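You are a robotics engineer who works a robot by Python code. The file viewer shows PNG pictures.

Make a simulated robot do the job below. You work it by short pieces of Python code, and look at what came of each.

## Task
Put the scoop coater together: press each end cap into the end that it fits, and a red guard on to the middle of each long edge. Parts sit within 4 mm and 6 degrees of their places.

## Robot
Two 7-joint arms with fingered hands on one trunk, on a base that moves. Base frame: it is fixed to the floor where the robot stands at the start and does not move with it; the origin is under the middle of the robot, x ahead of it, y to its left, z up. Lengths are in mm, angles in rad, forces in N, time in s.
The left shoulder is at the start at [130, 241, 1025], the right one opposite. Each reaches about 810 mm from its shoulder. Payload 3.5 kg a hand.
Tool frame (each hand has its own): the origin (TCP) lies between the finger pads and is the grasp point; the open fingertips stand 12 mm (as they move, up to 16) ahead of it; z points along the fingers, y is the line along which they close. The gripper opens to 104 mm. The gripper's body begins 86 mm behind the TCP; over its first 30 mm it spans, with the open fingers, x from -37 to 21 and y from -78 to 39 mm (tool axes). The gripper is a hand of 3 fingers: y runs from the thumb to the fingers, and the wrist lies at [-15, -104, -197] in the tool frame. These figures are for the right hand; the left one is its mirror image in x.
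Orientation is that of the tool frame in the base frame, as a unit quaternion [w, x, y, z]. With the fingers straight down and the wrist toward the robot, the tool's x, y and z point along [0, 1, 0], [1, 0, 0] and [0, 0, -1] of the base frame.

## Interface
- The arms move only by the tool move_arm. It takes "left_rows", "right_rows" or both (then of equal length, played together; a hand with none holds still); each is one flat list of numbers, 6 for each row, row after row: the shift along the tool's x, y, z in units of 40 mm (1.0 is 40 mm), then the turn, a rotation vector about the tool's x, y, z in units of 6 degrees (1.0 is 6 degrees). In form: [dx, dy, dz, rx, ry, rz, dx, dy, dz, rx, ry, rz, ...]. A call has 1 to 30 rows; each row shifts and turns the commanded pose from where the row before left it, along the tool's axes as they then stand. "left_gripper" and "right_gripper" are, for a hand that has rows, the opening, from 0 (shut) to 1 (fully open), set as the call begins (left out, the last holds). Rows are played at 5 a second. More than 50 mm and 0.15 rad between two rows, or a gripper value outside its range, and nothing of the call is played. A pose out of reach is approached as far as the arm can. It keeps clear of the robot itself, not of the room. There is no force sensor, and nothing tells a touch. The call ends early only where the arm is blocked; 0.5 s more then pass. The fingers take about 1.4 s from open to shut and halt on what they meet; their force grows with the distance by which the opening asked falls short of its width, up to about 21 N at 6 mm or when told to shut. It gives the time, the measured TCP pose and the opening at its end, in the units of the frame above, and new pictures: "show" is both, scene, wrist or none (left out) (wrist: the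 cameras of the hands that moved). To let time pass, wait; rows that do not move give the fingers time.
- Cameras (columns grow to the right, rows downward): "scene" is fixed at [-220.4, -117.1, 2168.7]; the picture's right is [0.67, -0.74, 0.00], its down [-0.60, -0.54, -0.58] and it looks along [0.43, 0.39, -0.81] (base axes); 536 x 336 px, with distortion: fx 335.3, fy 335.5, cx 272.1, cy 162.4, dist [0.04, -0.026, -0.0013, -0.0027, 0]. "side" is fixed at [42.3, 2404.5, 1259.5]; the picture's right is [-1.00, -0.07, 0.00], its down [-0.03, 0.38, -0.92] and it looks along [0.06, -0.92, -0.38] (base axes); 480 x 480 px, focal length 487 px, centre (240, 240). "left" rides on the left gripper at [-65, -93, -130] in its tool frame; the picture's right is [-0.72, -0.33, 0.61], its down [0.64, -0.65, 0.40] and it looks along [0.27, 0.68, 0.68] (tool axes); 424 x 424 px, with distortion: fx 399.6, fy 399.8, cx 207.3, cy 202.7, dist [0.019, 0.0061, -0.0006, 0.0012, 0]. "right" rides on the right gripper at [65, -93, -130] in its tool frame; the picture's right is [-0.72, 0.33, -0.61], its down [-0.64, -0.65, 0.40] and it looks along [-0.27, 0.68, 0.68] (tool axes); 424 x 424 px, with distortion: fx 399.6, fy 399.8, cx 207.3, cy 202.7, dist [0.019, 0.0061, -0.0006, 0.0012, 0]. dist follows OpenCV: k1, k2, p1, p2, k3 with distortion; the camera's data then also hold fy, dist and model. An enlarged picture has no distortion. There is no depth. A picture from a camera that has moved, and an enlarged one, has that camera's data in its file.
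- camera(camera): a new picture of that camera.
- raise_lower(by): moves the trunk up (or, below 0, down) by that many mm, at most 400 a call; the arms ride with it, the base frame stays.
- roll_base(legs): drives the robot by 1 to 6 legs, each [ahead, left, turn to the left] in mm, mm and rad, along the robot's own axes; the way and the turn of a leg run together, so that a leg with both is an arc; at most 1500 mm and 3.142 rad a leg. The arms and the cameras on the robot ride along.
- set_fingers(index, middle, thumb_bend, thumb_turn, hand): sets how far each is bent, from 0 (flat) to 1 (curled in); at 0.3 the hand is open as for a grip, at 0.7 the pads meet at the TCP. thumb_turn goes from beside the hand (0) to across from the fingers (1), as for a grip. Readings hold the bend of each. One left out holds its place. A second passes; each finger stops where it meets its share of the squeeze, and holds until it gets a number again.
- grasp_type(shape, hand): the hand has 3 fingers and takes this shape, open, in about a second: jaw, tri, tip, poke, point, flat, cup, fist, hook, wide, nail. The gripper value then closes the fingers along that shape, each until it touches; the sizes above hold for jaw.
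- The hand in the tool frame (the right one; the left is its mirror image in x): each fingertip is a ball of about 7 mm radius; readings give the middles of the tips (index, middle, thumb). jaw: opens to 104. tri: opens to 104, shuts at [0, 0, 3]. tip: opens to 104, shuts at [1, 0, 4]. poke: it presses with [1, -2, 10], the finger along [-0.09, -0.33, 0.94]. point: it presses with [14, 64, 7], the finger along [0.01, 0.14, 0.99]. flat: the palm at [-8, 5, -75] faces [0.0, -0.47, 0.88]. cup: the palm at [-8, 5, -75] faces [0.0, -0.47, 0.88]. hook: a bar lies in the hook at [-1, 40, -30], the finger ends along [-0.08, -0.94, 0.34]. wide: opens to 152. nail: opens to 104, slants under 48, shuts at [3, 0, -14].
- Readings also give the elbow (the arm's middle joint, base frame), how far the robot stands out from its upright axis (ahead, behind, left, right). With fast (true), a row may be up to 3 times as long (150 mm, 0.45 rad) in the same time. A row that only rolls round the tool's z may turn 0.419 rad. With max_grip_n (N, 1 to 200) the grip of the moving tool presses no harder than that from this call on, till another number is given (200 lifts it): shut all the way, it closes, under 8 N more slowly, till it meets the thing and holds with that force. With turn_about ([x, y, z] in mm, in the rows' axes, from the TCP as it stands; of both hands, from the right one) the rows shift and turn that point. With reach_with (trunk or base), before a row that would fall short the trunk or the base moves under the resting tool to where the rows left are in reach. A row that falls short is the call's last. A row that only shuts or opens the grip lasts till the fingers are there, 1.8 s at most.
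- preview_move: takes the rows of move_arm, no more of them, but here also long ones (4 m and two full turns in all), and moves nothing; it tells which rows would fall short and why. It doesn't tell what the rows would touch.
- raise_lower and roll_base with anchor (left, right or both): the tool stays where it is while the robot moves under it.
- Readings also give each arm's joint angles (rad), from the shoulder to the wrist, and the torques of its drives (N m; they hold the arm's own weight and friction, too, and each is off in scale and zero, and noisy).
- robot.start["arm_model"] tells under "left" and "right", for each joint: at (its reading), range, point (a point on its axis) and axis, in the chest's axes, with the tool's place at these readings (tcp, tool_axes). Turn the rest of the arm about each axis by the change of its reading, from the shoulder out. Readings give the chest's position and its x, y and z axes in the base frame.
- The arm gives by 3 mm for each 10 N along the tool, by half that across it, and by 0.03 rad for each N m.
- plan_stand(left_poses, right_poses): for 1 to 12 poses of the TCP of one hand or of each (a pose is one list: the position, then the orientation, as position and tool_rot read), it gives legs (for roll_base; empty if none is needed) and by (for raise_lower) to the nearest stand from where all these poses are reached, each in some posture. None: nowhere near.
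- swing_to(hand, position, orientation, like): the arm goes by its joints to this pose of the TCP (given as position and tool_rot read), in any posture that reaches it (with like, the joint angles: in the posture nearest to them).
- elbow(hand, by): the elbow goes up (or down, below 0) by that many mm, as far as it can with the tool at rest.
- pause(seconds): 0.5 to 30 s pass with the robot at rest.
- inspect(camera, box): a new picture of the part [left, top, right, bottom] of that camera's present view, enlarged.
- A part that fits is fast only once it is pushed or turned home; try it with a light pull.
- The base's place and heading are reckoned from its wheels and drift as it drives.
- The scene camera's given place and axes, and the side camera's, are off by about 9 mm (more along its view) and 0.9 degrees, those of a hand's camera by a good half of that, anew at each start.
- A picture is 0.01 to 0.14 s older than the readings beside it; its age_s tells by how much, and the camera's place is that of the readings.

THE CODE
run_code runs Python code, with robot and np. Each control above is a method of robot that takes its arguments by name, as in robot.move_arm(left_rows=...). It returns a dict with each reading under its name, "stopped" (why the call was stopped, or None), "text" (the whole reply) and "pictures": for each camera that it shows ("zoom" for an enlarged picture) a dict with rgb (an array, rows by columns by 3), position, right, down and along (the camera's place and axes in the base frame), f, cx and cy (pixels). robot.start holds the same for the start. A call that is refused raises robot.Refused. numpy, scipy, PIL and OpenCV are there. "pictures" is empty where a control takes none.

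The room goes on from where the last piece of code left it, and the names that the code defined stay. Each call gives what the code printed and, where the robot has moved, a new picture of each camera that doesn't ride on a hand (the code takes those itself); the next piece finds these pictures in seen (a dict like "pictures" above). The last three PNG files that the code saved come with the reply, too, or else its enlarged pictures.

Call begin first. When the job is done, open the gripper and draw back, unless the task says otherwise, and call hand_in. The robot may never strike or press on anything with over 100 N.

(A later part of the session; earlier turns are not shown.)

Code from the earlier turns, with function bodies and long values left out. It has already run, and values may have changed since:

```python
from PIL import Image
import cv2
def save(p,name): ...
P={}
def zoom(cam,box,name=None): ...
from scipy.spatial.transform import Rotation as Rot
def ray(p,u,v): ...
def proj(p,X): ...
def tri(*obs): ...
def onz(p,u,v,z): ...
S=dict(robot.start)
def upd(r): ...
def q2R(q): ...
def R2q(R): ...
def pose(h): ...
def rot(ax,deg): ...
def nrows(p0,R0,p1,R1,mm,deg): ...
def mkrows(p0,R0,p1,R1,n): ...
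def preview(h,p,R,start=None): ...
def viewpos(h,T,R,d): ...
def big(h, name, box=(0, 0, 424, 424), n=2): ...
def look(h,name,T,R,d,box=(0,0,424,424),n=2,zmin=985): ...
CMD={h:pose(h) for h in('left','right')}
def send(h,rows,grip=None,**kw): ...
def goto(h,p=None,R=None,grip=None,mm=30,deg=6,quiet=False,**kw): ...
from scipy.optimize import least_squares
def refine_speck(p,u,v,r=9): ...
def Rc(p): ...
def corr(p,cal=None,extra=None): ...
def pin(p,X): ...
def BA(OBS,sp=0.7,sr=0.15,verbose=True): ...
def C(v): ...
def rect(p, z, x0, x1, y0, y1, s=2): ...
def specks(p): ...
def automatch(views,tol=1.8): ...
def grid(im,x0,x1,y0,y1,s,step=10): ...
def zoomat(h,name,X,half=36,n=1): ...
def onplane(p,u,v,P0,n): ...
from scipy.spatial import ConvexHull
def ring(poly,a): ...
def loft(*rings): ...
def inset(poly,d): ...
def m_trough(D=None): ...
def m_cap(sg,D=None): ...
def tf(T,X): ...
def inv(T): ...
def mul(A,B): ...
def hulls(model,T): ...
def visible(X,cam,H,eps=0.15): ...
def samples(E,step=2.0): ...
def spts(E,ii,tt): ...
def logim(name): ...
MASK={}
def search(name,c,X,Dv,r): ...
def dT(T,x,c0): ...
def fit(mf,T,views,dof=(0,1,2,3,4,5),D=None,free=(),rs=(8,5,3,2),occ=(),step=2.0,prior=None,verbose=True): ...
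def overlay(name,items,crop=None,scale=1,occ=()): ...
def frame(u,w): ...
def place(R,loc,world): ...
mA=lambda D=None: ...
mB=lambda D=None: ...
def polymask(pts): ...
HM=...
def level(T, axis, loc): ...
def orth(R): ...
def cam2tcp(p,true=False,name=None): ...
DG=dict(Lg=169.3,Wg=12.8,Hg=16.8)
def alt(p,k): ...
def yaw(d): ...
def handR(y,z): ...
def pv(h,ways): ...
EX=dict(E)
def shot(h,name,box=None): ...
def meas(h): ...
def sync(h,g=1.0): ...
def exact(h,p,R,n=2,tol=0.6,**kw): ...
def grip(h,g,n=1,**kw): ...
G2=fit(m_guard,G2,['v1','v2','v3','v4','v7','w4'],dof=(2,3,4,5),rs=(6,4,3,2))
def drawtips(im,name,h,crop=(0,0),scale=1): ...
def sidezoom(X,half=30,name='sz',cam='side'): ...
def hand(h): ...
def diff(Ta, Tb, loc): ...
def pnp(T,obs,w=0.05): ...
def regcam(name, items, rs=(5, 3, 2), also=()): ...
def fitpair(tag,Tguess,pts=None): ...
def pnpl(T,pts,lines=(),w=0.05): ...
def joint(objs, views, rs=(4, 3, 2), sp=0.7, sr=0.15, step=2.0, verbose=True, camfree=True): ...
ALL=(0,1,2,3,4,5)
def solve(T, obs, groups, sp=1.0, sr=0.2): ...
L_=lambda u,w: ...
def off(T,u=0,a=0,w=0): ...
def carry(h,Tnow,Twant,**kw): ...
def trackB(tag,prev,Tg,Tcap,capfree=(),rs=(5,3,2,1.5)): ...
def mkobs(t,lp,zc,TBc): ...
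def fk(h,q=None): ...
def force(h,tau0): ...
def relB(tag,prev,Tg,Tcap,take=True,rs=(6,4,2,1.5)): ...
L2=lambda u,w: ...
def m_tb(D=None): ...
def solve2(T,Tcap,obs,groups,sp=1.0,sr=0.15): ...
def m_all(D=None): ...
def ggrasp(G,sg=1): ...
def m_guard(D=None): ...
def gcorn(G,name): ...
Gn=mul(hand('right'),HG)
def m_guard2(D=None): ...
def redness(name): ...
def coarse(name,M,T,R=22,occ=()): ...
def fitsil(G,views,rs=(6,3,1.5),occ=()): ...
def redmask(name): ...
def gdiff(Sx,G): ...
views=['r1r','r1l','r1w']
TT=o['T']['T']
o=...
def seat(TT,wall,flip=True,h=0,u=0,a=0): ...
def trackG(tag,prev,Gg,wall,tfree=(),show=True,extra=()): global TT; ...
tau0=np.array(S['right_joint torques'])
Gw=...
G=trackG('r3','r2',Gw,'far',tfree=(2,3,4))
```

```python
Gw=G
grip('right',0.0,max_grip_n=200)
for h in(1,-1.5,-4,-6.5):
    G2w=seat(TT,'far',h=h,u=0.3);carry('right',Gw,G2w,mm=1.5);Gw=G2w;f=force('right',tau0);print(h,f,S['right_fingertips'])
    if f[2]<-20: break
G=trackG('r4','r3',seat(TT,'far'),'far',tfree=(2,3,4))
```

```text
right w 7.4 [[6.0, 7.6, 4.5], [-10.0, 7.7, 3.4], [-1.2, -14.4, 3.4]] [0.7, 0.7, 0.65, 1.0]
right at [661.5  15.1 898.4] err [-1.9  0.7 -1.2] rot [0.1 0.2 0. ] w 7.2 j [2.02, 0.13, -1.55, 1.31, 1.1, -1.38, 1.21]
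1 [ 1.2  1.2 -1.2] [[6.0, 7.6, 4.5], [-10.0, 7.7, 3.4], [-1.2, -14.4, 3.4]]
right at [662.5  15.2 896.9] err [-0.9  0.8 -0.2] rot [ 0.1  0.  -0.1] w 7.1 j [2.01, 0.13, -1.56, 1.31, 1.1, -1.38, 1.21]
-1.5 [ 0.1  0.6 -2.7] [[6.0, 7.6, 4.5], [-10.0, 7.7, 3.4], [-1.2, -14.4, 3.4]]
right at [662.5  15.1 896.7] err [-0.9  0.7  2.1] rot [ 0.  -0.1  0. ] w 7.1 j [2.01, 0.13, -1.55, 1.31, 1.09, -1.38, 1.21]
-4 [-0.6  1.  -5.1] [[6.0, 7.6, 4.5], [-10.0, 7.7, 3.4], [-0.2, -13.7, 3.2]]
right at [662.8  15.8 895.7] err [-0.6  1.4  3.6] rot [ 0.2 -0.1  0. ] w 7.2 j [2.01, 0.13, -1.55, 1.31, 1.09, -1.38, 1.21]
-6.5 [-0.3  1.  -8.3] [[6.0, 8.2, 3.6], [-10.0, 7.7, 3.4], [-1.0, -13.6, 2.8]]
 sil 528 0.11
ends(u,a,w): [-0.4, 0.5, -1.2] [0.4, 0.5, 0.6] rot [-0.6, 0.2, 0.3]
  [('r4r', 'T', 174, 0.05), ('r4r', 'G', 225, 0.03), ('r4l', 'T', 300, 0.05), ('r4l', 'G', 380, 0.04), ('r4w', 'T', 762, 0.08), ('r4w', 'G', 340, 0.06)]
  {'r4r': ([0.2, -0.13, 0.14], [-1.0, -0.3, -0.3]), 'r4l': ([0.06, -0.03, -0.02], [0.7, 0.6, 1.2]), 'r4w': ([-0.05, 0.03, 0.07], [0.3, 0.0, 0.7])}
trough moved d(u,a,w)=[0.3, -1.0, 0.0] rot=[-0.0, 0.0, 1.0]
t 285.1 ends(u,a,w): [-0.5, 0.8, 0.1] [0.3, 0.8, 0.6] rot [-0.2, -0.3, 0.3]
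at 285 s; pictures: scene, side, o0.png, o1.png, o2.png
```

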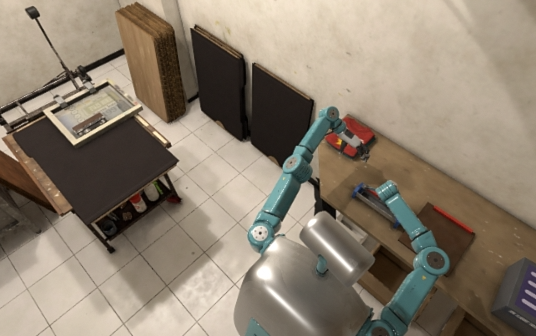

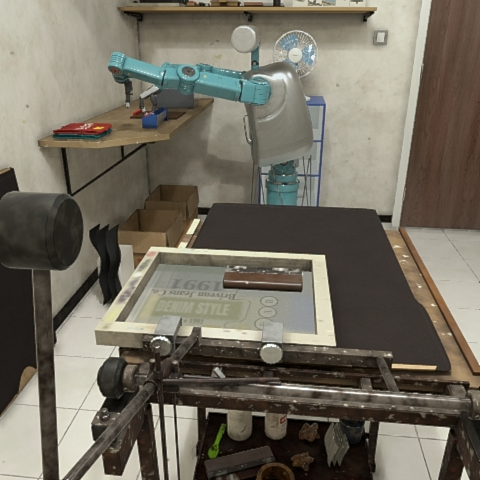

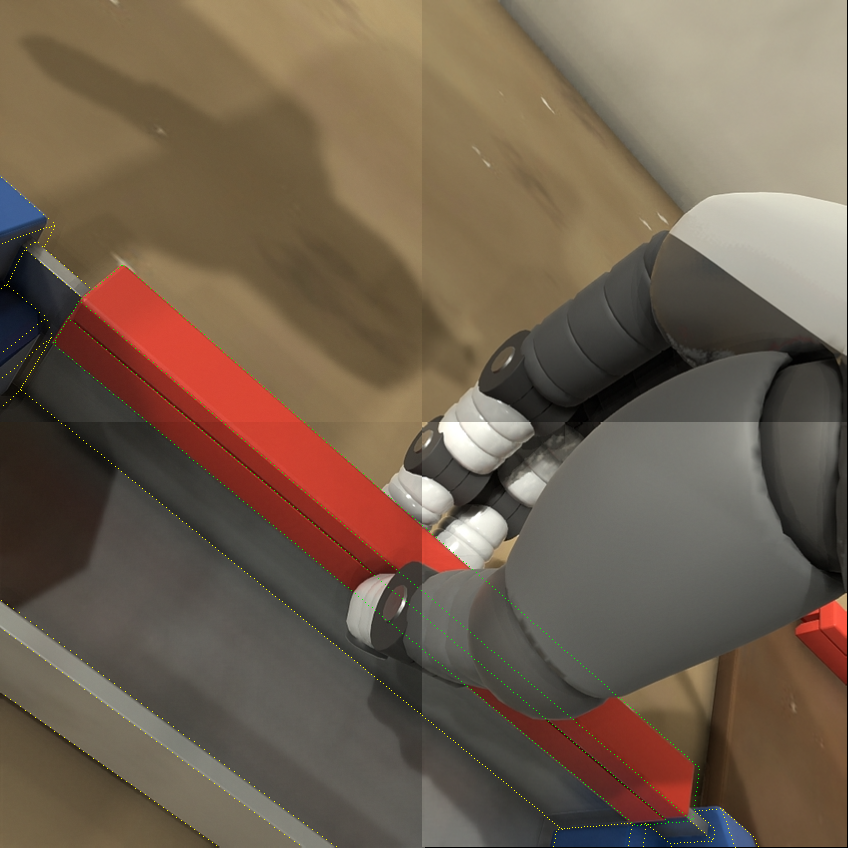

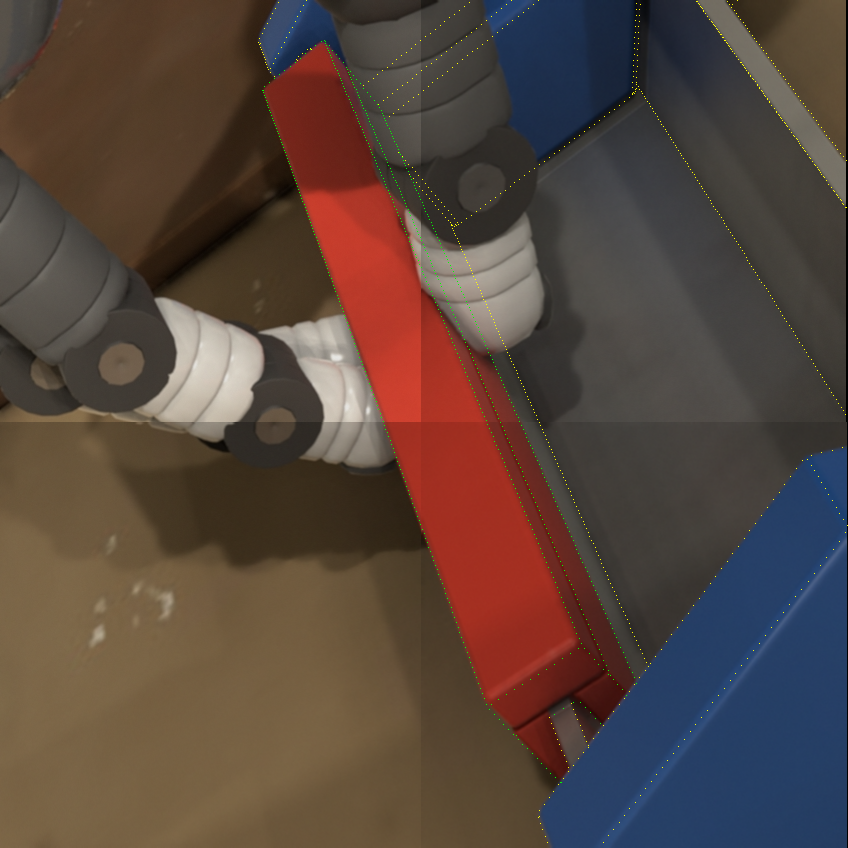

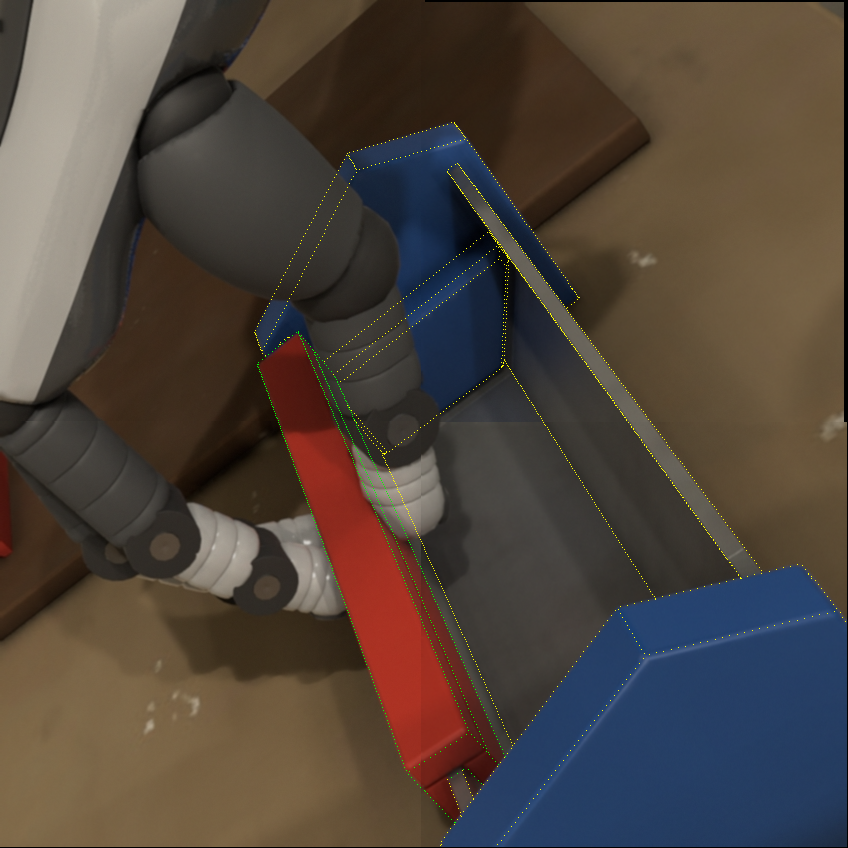

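```python
def dz(h,d,mm=1.5):
    p0,R0=CMD[h];goto(h,p0+[0,0,d],R0,mm=mm,quiet=True);f=force(h,tau0);print('z',S[h+'_position'][2],'cmd',round(CMD[h][0][2],1),'F',f);return f
for d in(-2.5,-2.5): 
    if dz('right',d)[2]<-18: break
zoomat('left','r5a',tf(TT,[1.5,-70,44]),36,2)
dz('right',8,2.5);dz('right',4);dz('right',5)
upd(robot.pause(seconds=0.5))
zoomat('left','r5b',tf(TT,[1.5,-70,44]),36,2)
sidezoom(tf(TT,[30,0,40]),25)
```

```text
z 895.3 cmd 889.6 F [  0.8   2.6 -10.8]
z 895.2 cmd 887.1 F [  1.4   4.9 -15.2]
z 896.3 cmd 895.1 F [-1.   0.8 -1.2]
z 899.9 cmd 899.1 F [-1.   0.1  3.3]
z 903.7 cmd 904.1 F [-0.5  1.3  2.7]
at 290 s; pictures: scene, side, r5a.png, r5b.png, sz.png
```

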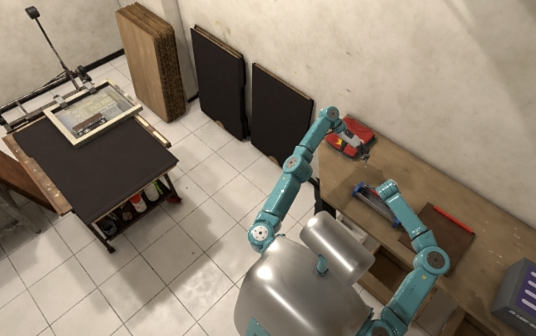

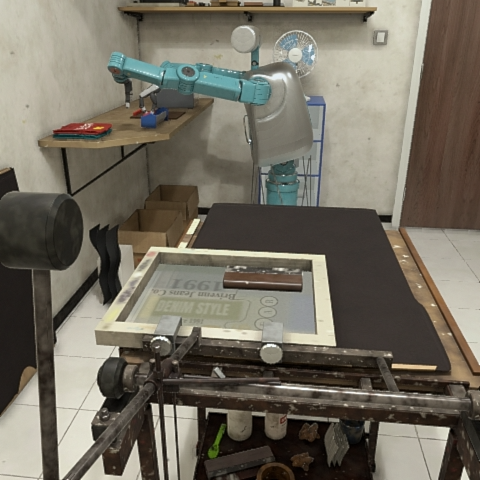

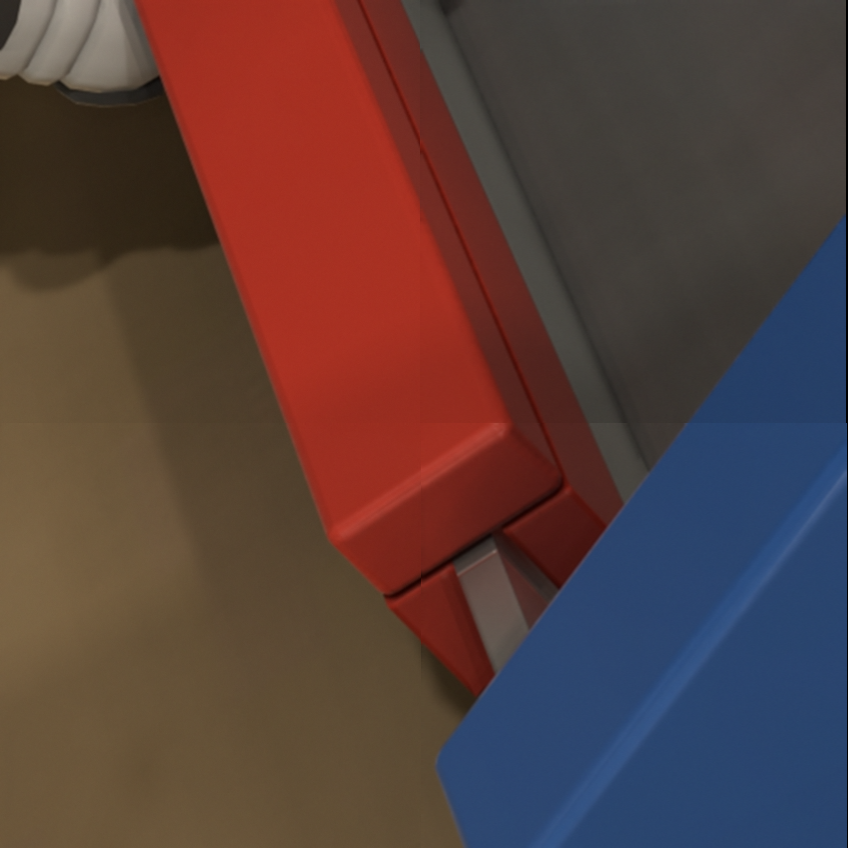

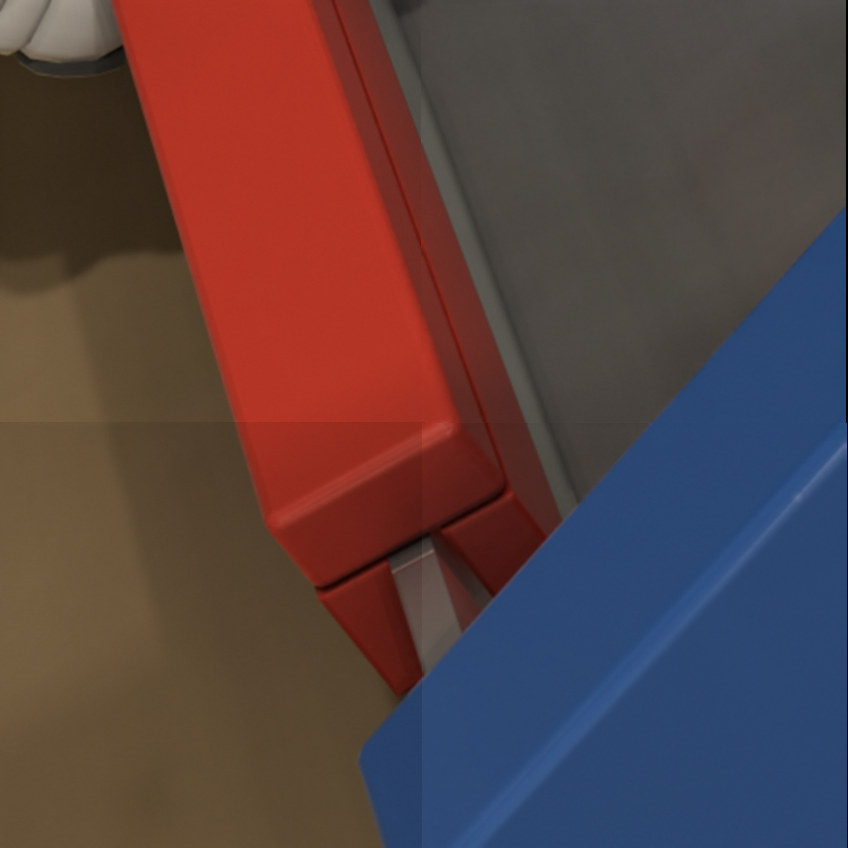

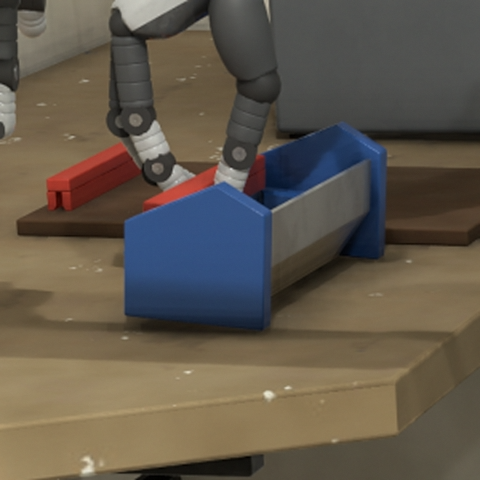

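```python
dz('right',-5,2);dz('right',-5,2)
grip('right',0.35)
p0,R0=CMD['right'];goto('right',p0+[0,0,80],R0,mm=12)
sync('right',0.7)
p,R=ggrasp(G2)
goto('right',p+[-20,0,100],R,mm=25)
exact('right',p+[0,0,30],R,mm=15)
big('right','s1');MASK['s1']=HM['rg']
G2n=fit(m_guard2,G2,['s1'],dof=(2,3,4),rs=(8,5,3,2));print(diff(G2,G2n,[0,0,8]))
Image.fromarray(drawtips(overlay('s1',[(m_guard2(),G2n)]),'s1','right')).save('s1.png')
```

```text
z 898.6 cmd 899.1 F [-0.3  0.5  1.1]
z 896.7 cmd 894.1 F [-2.3 -0.7 -4.2]
right w 35.7 [[6.5, 24.1, 3.8], [-10.7, 24.5, 4.0], [-0.2, -26.2, 3.1]] [0.56, 0.56, 0.56, 1.0]
right at [663.9  15.6 973.9] err [ 0.5  1.2 -0.2] rot [0.  0.1 0. ] w 36.0 j [2.13, 0.09, -1.47, 1.2, 1.19, -1.47, 1.1]
right at [ 764.5 -253.3  971.7] err [-2.7  2.5 -1. ] rot [ 0.5  0.2 -0. ] w 36.0 j [2.07, 0.46, -1.41, 0.86, 1.28, -1.28, 0.44]
right exact err [-0.3 -1.1  0.9] [-0.43, -0.04, 0.0] w 36.0 j [1.95, 0.41, -1.41, 0.76, 1.23, -1.15, 0.4]
 fit [('s1', 164, 0.05)]
d(u,a,w)=[0.1, -1.1, -0.0] rot=[0.0, 0.0, -0.1]
at 300 s; pictures: scene, side, s1.png
```

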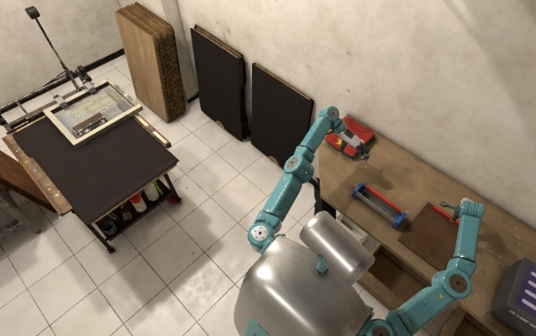

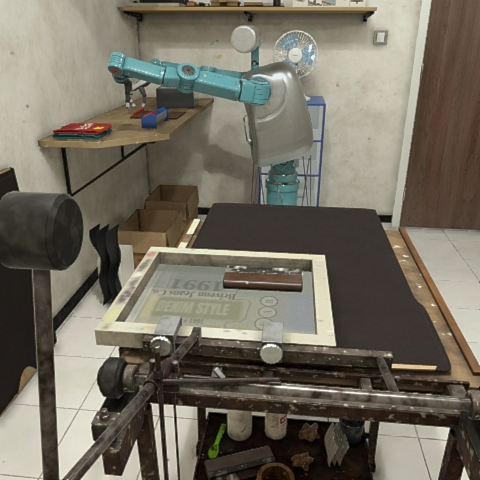

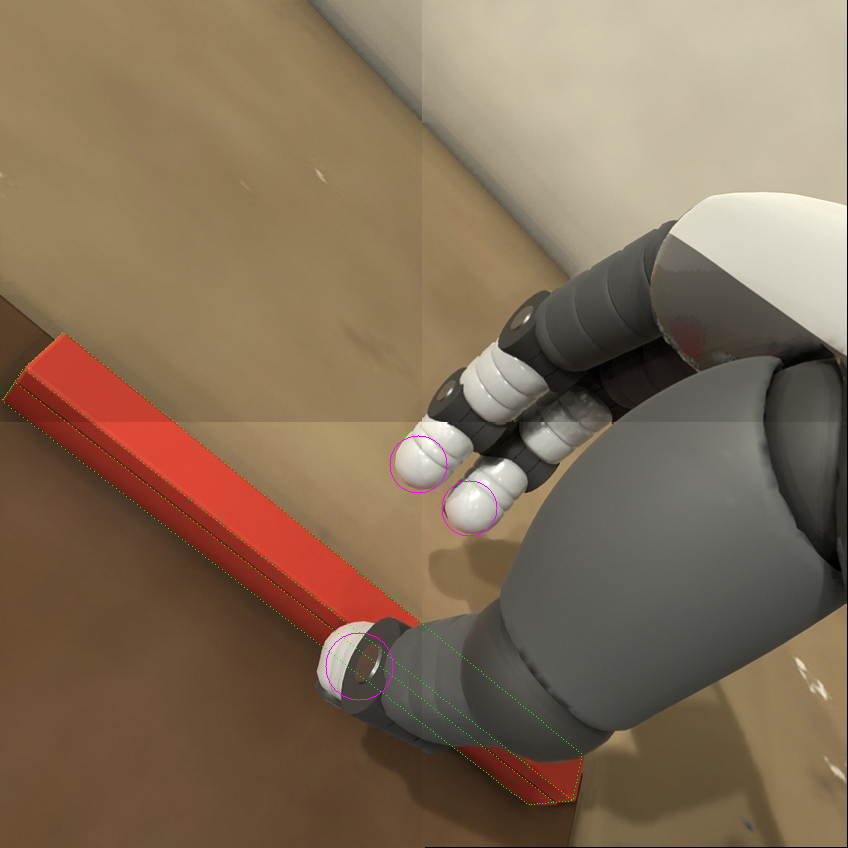

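```python
G2=G2n;p,R=ggrasp(G2);p=p+R[:,0]*1.0
exact('right',p+[0,0,3],R,mm=10);goto('right',p,R,mm=4)
grip('right',0.0,max_grip_n=16)
HG0=mul(inv(hand('right')),G2)
goto('right',p+[0,0,30],R,mm=8);goto('right',p+[-30,0,110],R,mm=15)
print(S['right_grip_width'],S['right_fingertips'])
big('right','s2');MASK['s2']=HM['rh'];Gn=mul(hand('right'),HG0)
G=fitsil(Gn,['s2']);G=fit(m_guard2,G,['s2'],rs=(3,2),step=1.0);print(diff(Gn,G,[0,0,8]));HG=mul(inv(hand('right')),G)
Image.fromarray(drawtips(overlay('s2',[(m_guard2(),G)]),'s2','right')).save('s2.png')
big('left','s3',(212,0,424,212),2);EX['s3']=EX['r4w'].copy();MASK['s3']=redmask('s3')
Tn=fit(m_all,TT,['s3'],dof=(2,3,4),rs=(14,10,6,3,2));print(diff(TT,Tn,[30,0,0]));TT=Tn
Image.fromarray(overlay('s3',[(m_guard2(),seat(TT,'far')),(m_all(),TT)])).save('s3.png')
```

```text
right exact err [-0.   0.2  0.1] [0.22, -0.06, 0.17] w 36.0 j [1.89, 0.43, -1.41, 0.79, 1.21, -1.1, 0.43]
right at [ 787.6 -255.4  872.1] err [ 0.3  0.5 -0.6] rot [0.2 0.1 0.2] w 36.0 j [1.89, 0.43, -1.4, 0.8, 1.21, -1.1, 0.43]
right w 9.5 [[5.7, 9.1, 3.4], [-10.5, 10.6, 2.8], [0.2, -16.8, 3.0]] [0.68, 0.68, 0.65, 1.0]
right at [ 787.7 -255.6  904.7] err [0.4 0.3 2. ] rot [ 0.5 -0.   0.2] w 8.6 j [1.94, 0.41, -1.38, 0.75, 1.22, -1.15, 0.39]
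right at [ 758.2 -254.3  982.6] err [ 0.9  1.6 -0.1] rot [ 0.3 -0.2  0.2] w 8.1 j [2.07, 0.48, -1.38, 0.91, 1.25, -1.31, 0.45]
8.1 [[5.3, 8.9, 3.4], [-10.4, 8.0, 3.4], [0.4, -12.9, 3.0]]
 sil 182 0.02
 fit [('s2', 386, 0.02)]
d(u,a,w)=[-1.9, 0.2, 1.3] rot=[0.5, 1.0, -0.9]
 fit [('s3', 484, 0.07)]
d(u,a,w)=[0.2, -1.4, 0.0] rot=[0.0, -0.0, -1.9]
at 306 s; pictures: scene, side, s2.png, s3.png
```

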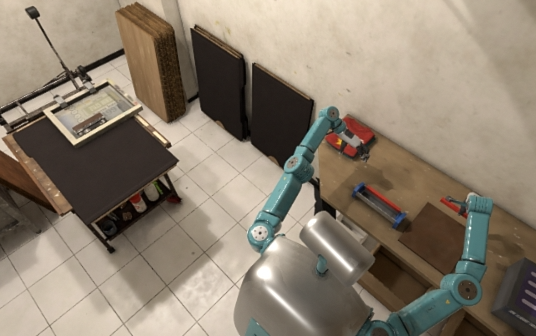

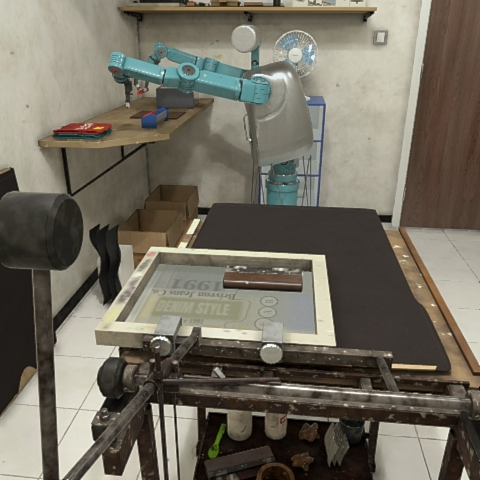

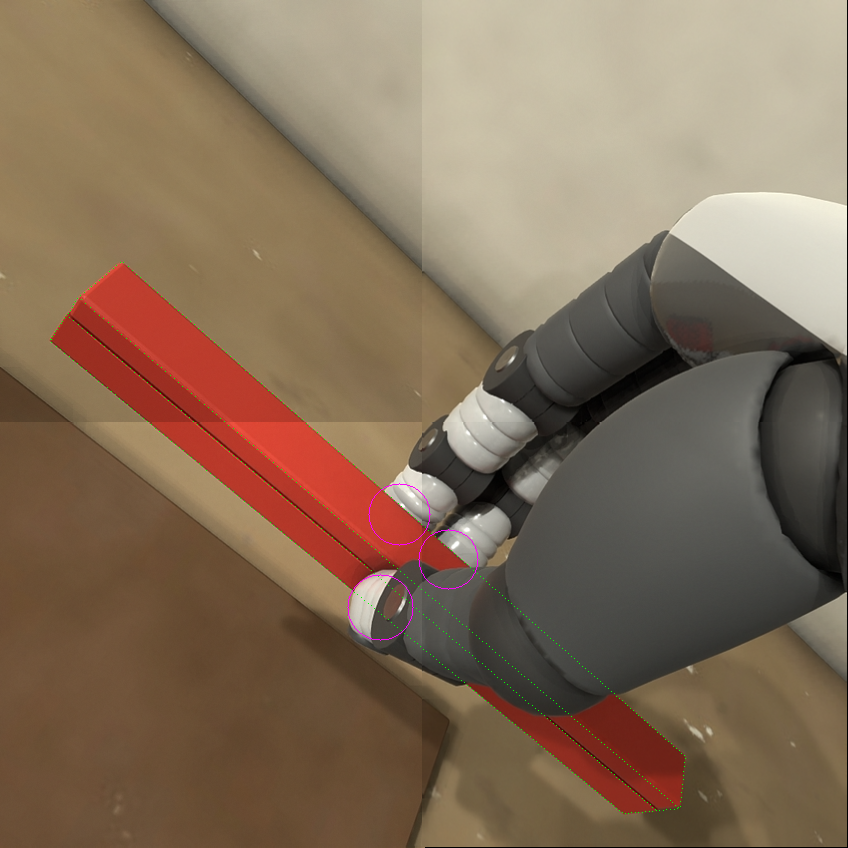

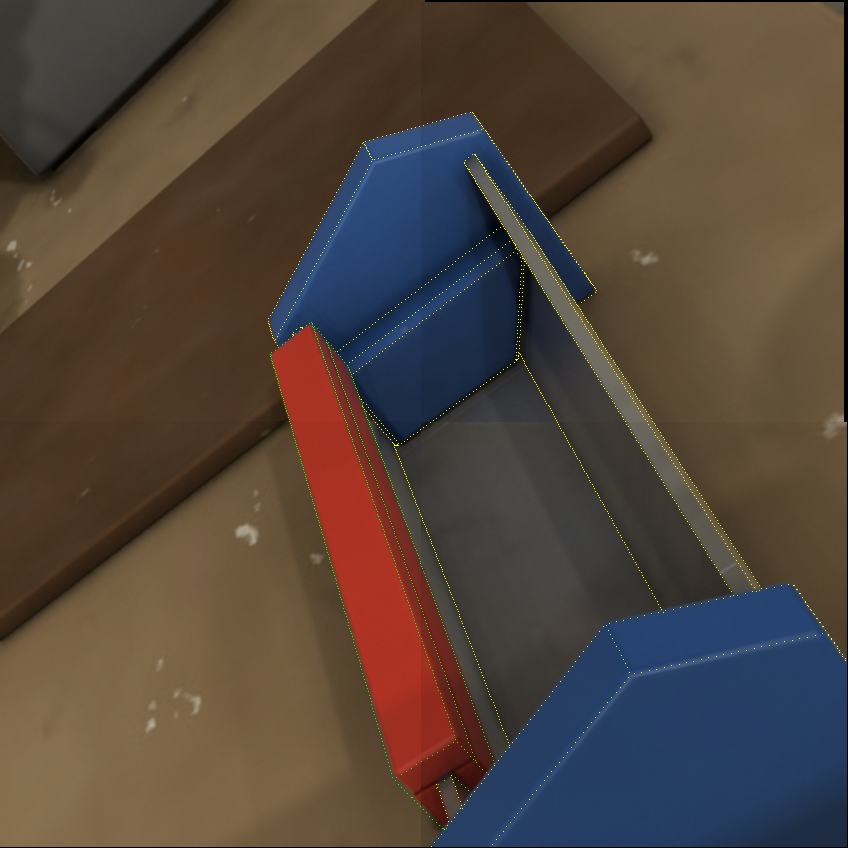

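```python
Gw=seat(TT,'near',h=26);Rs,ps=mul(Gw,inv(HG))
goto('right',ps+[0,0,55],Rs,mm=20,deg=4)
exact('right',ps,Rs,mm=12)
EX['u0r']=np.array([0.002,0,0.001,-1,0,0.5]);EX['u0l']=EX['s3'].copy();EX['u0w']=EX['s3'].copy()
G=trackG('u1','u0',mul(hand('right'),HG),'near',tfree=(2,3,4))
```

```text
right at [604.5  18.  986. ] err [ 0.1 -1.5  0.4] rot [0.2 0.  0.1] w 7.7 j [2.15, 0.14, -1.43, 1.47, 1.18, -1.63, 1.32]
right exact err [ 0.5 -0.4  1. ] [0.26, 0.09, -0.03] w 8.4 j [2.07, 0.16, -1.5, 1.55, 1.11, -1.57, 1.4]
 sil 595 0.11
ends(u,a,w): [-1.5, 1.8, 27.0] [1.8, 1.9, 24.5] rot [0.8, 2.7, 1.1]
  [('u1r', 'T', 390, 0.04), ('u1r', 'G', 153, 0.09), ('u1l', 'T', 359, 0.06), ('u1l', 'G', 360, 0.05), ('u1w', 'T', 405, 0.06), ('u1w', 'G', 395, 0.05)]
  {'u1r': ([0.13, -0.0, 0.03], [-1.7, 0.9, 0.9]), 'u1l': ([0.03, 0.11, -0.14], [0.7, 0.7, 0.9]), 'u1w': ([-0.04, 0.18, -0.19], [0.2, 0.4, 0.6])}
trough moved d(u,a,w)=[0.6, -0.0, 0.0] rot=[-0.0, 0.0, 0.0]
t 312.5 ends(u,a,w): [-1.4, 1.8, 27.2] [1.8, 1.8, 24.6] rot [0.8, 1.9, 1.1]
at 313 s; pictures: scene, side, o0.png, o1.png, o2.png
```

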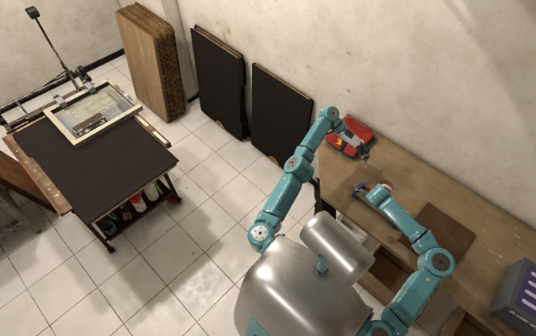

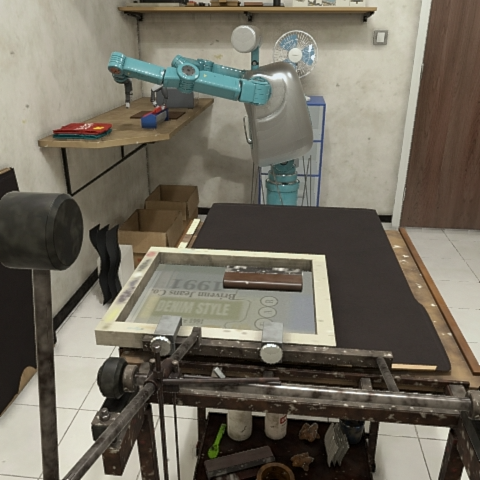

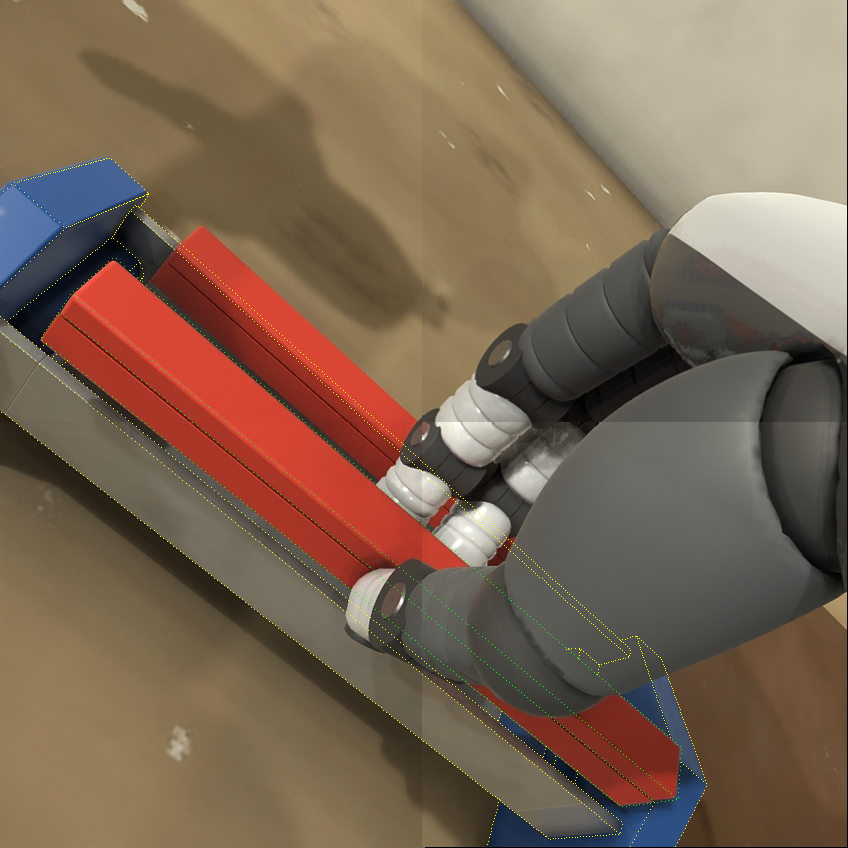

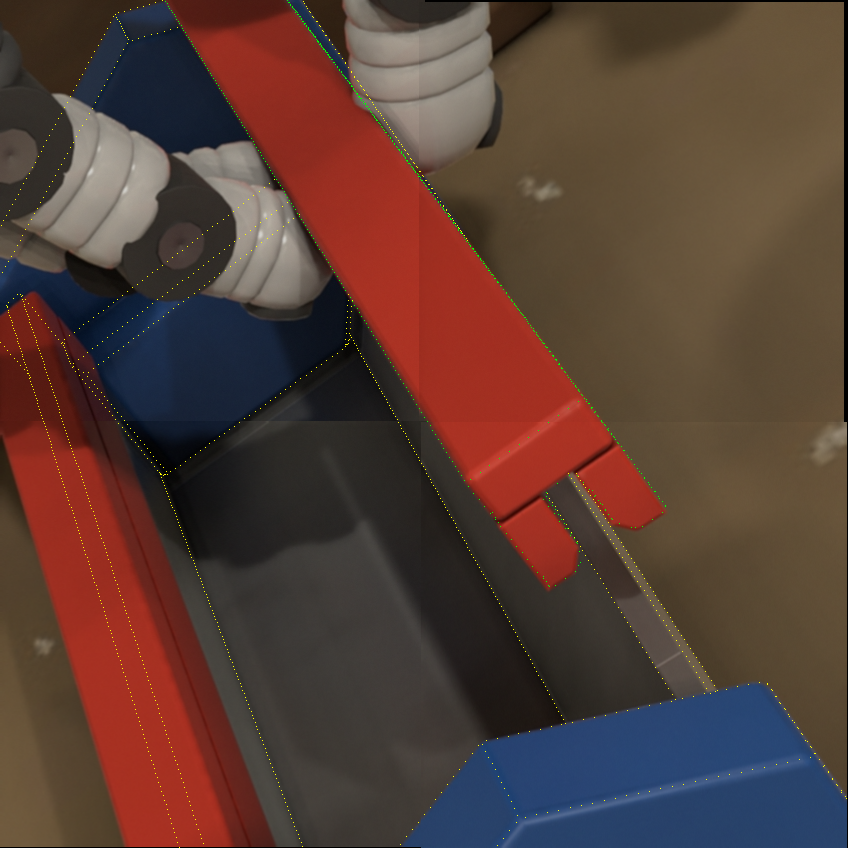

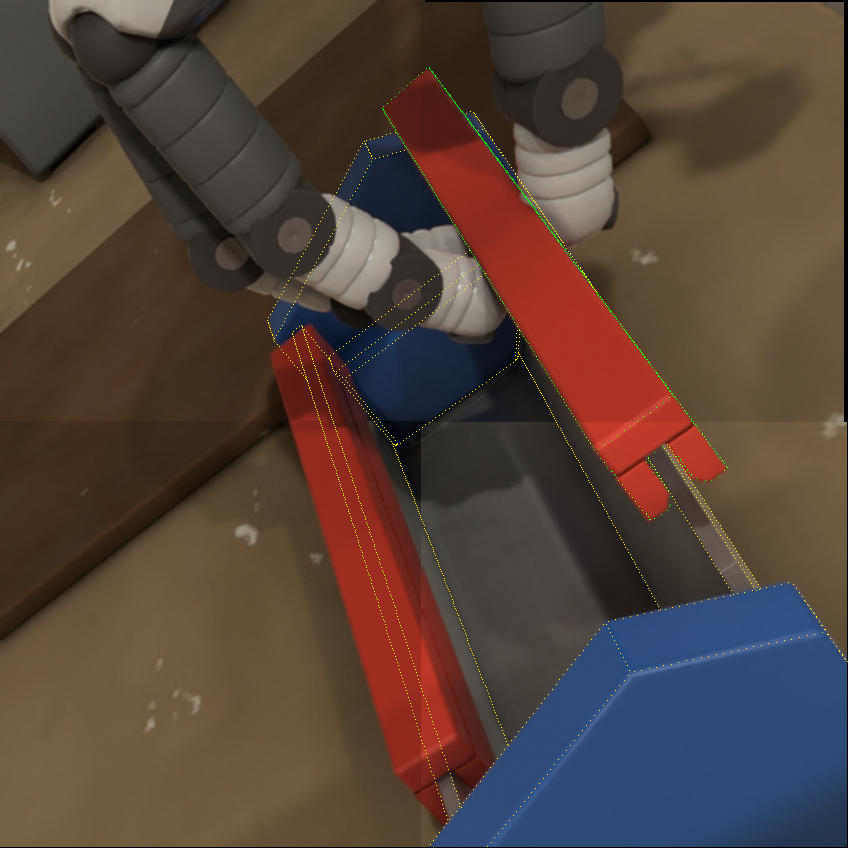

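```python
Gw=seat(TT,'near',h=14.5);carry('right',G,Gw,mm=4,deg=1)
G=trackG('u2','u1',Gw,'near')
```

```text
right at [603.   17.  920.7] err [-0.7 -0.9  1.4] rot [0.1 0.3 0.1] w 8.4 j [2.06, 0.16, -1.52, 1.58, 1.06, -1.58, 1.45]
 sil 643 0.12
ends(u,a,w): [-0.5, -0.7, 14.1] [0.0, -0.7, 14.4] rot [-0.1, 0.8, 0.2]
  [('u2r', 'T', 282, 0.04), ('u2r', 'G', 142, 0.05), ('u2l', 'T', 381, 0.06), ('u2l', 'G', 415, 0.03), ('u2w', 'T', 388, 0.06), ('u2w', 'G', 416, 0.04)]
  {'u2r': ([0.05, -0.08, 0.13], [-1.4, 0.5, 1.7]), 'u2l': ([0.01, 0.15, -0.27], [0.9, 0.8, 1.4]), 'u2w': ([-0.08, 0.22, -0.3], [0.2, 0.4, 0.8])}
trough moved d(u,a,w)=[0.0, 0.0, 0.0] rot=[0.0, 0.0, 0.0]
t 313.9 ends(u,a,w): [-0.2, -0.7, 14.3] [0.0, -0.7, 14.5] rot [-0.1, 0.2, 0.1]
at 314 s; pictures: scene, side, o0.png, o1.png, o2.png
```

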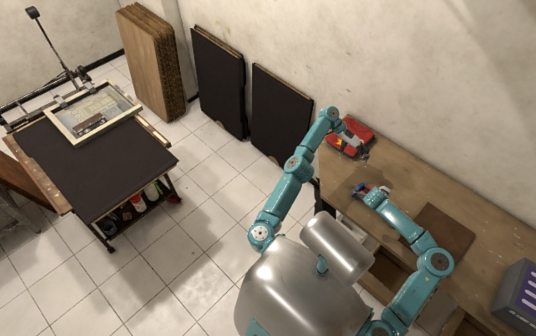

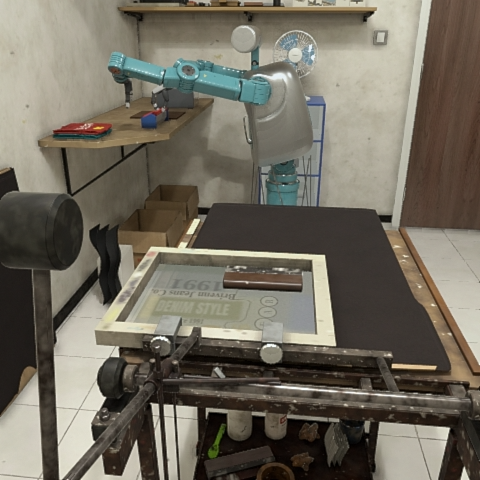

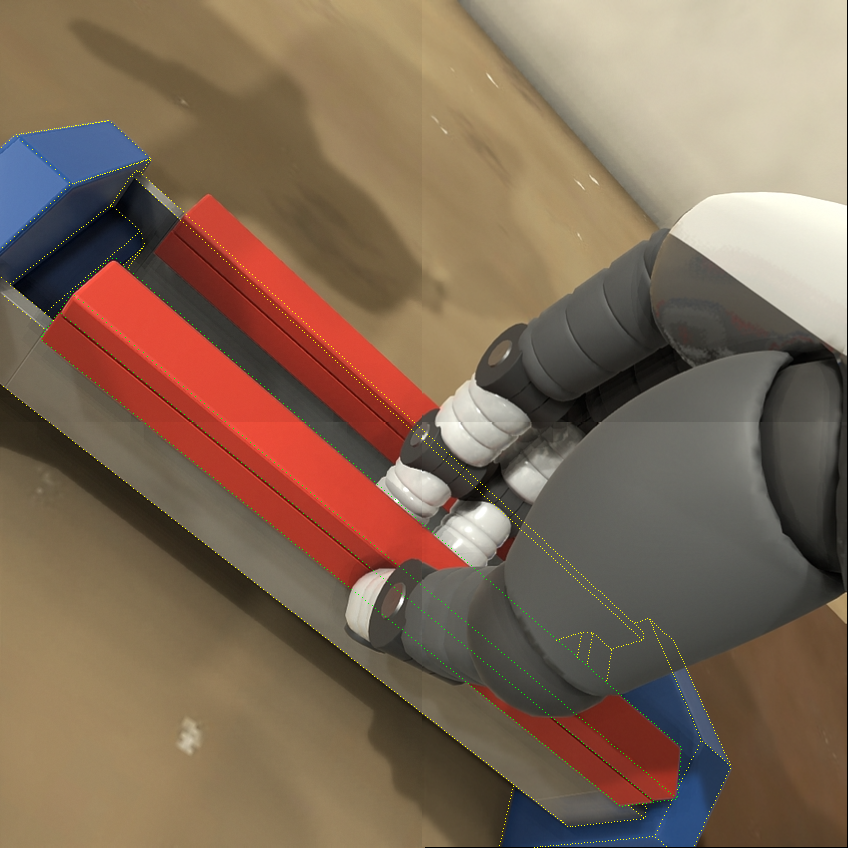

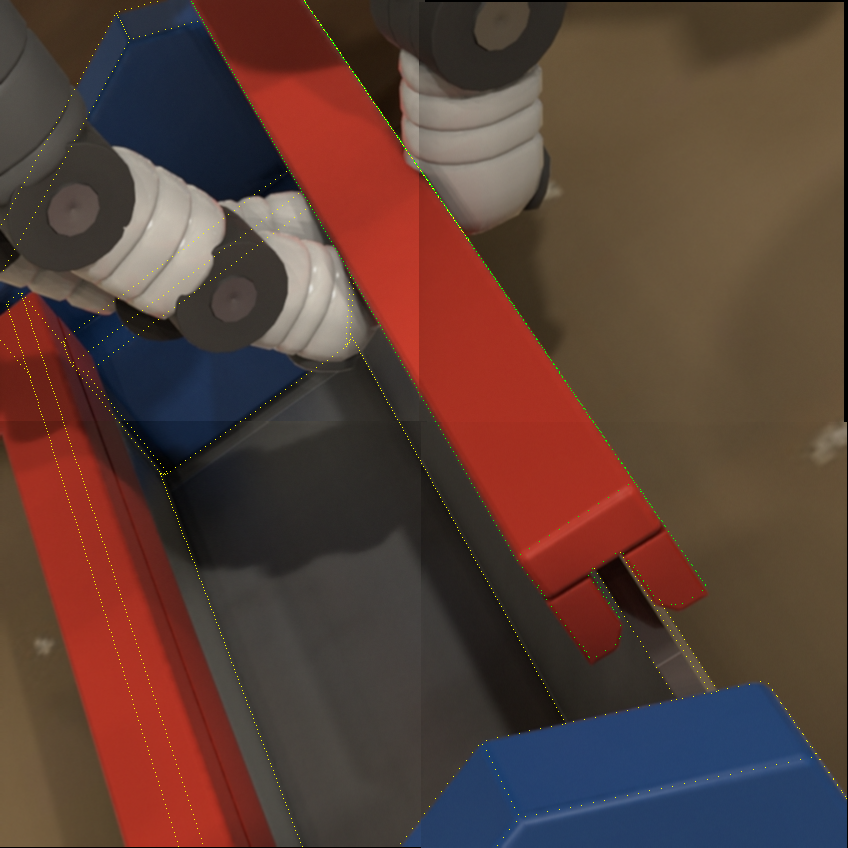

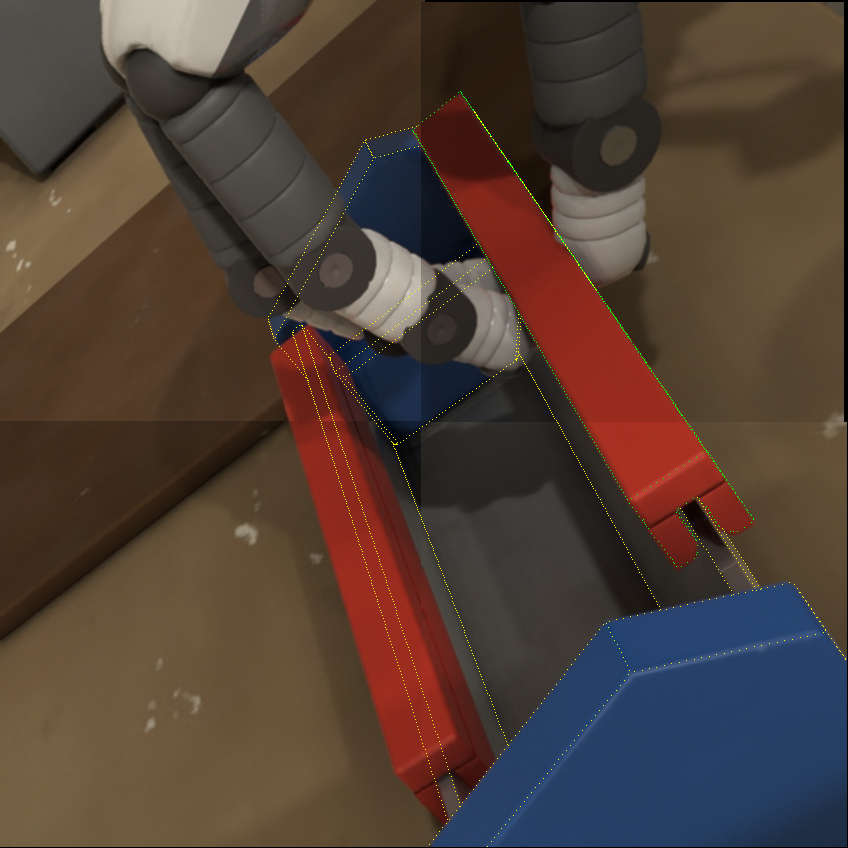

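```python
Gw=seat(TT,'near',h=11.5);carry('right',G,Gw,mm=2,deg=0.5);tau0=np.array(S['right_joint torques'])
for h in(8,4.5,1):
    G2w=seat(TT,'near',h=h);carry('right',Gw,G2w,mm=1.5);Gw=G2w;f=force('right',tau0);print(h,f)
    if f[2]<-5: break
G=trackG('u3','u2',Gw,'near',tfree=(2,3,4))
```

```text
right at [603.2  18.  916.9] err [-0.6 -0.6  0.5] rot [0.1 0.5 0.2] w 8.4 j [2.05, 0.16, -1.53, 1.58, 1.06, -1.58, 1.45]
right at [603.  19. 914.] err [-0.8  0.4  1.1] rot [0.1 0.5 0.2] w 8.4 j [2.05, 0.16, -1.53, 1.59, 1.05, -1.58, 1.46]
8 [ 1.6  0.9 -0.8]
right at [603.5  17.6 909.7] err [-0.3 -1.   0.3] rot [-0.   0.4  0.4] w 8.7 j [2.04, 0.16, -1.54, 1.59, 1.04, -1.58, 1.46]
4.5 [ 0.5 -1.1 -0.5]
right at [603.6  18.7 906.9] err [-0.2  0.1  1. ] rot [0.1 0.4 0.4] w 8.8 j [2.03, 0.16, -1.54, 1.59, 1.03, -1.57, 1.47]
1 [-0.6  0.4 -0.8]
 sil 655 0.11
ends(u,a,w): [-0.7, 0.7, 0.7] [-0.3, 0.7, 1.1] rot [-0.1, 0.6, 0.1]
  [('u3r', 'T', 350, 0.03), ('u3r', 'G', 166, 0.02), ('u3l', 'T', 267, 0.06), ('u3l', 'G', 438, 0.03), ('u3w', 'T', 296, 0.05), ('u3w', 'G', 385, 0.03)]
  {'u3r': ([-0.01, -0.2, 0.09], [-0.9, 0.5, 1.2]), 'u3l': ([0.05, 0.11, -0.12], [1.2, 0.8, 0.6]), 'u3w': ([0.0, 0.18, -0.21], [0.9, 0.7, 0.7])}
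trough moved d(u,a,w)=[0.6, -0.5, 0.0] rot=[0.0, -0.0, -0.0]
t 317.8 ends(u,a,w): [-0.5, 0.9, 0.7] [-0.7, 0.9, 1.9] rot [-0.4, -0.0, -0.1]
at 318 s; pictures: scene, side, o0.png, o1.png, o2.png
```

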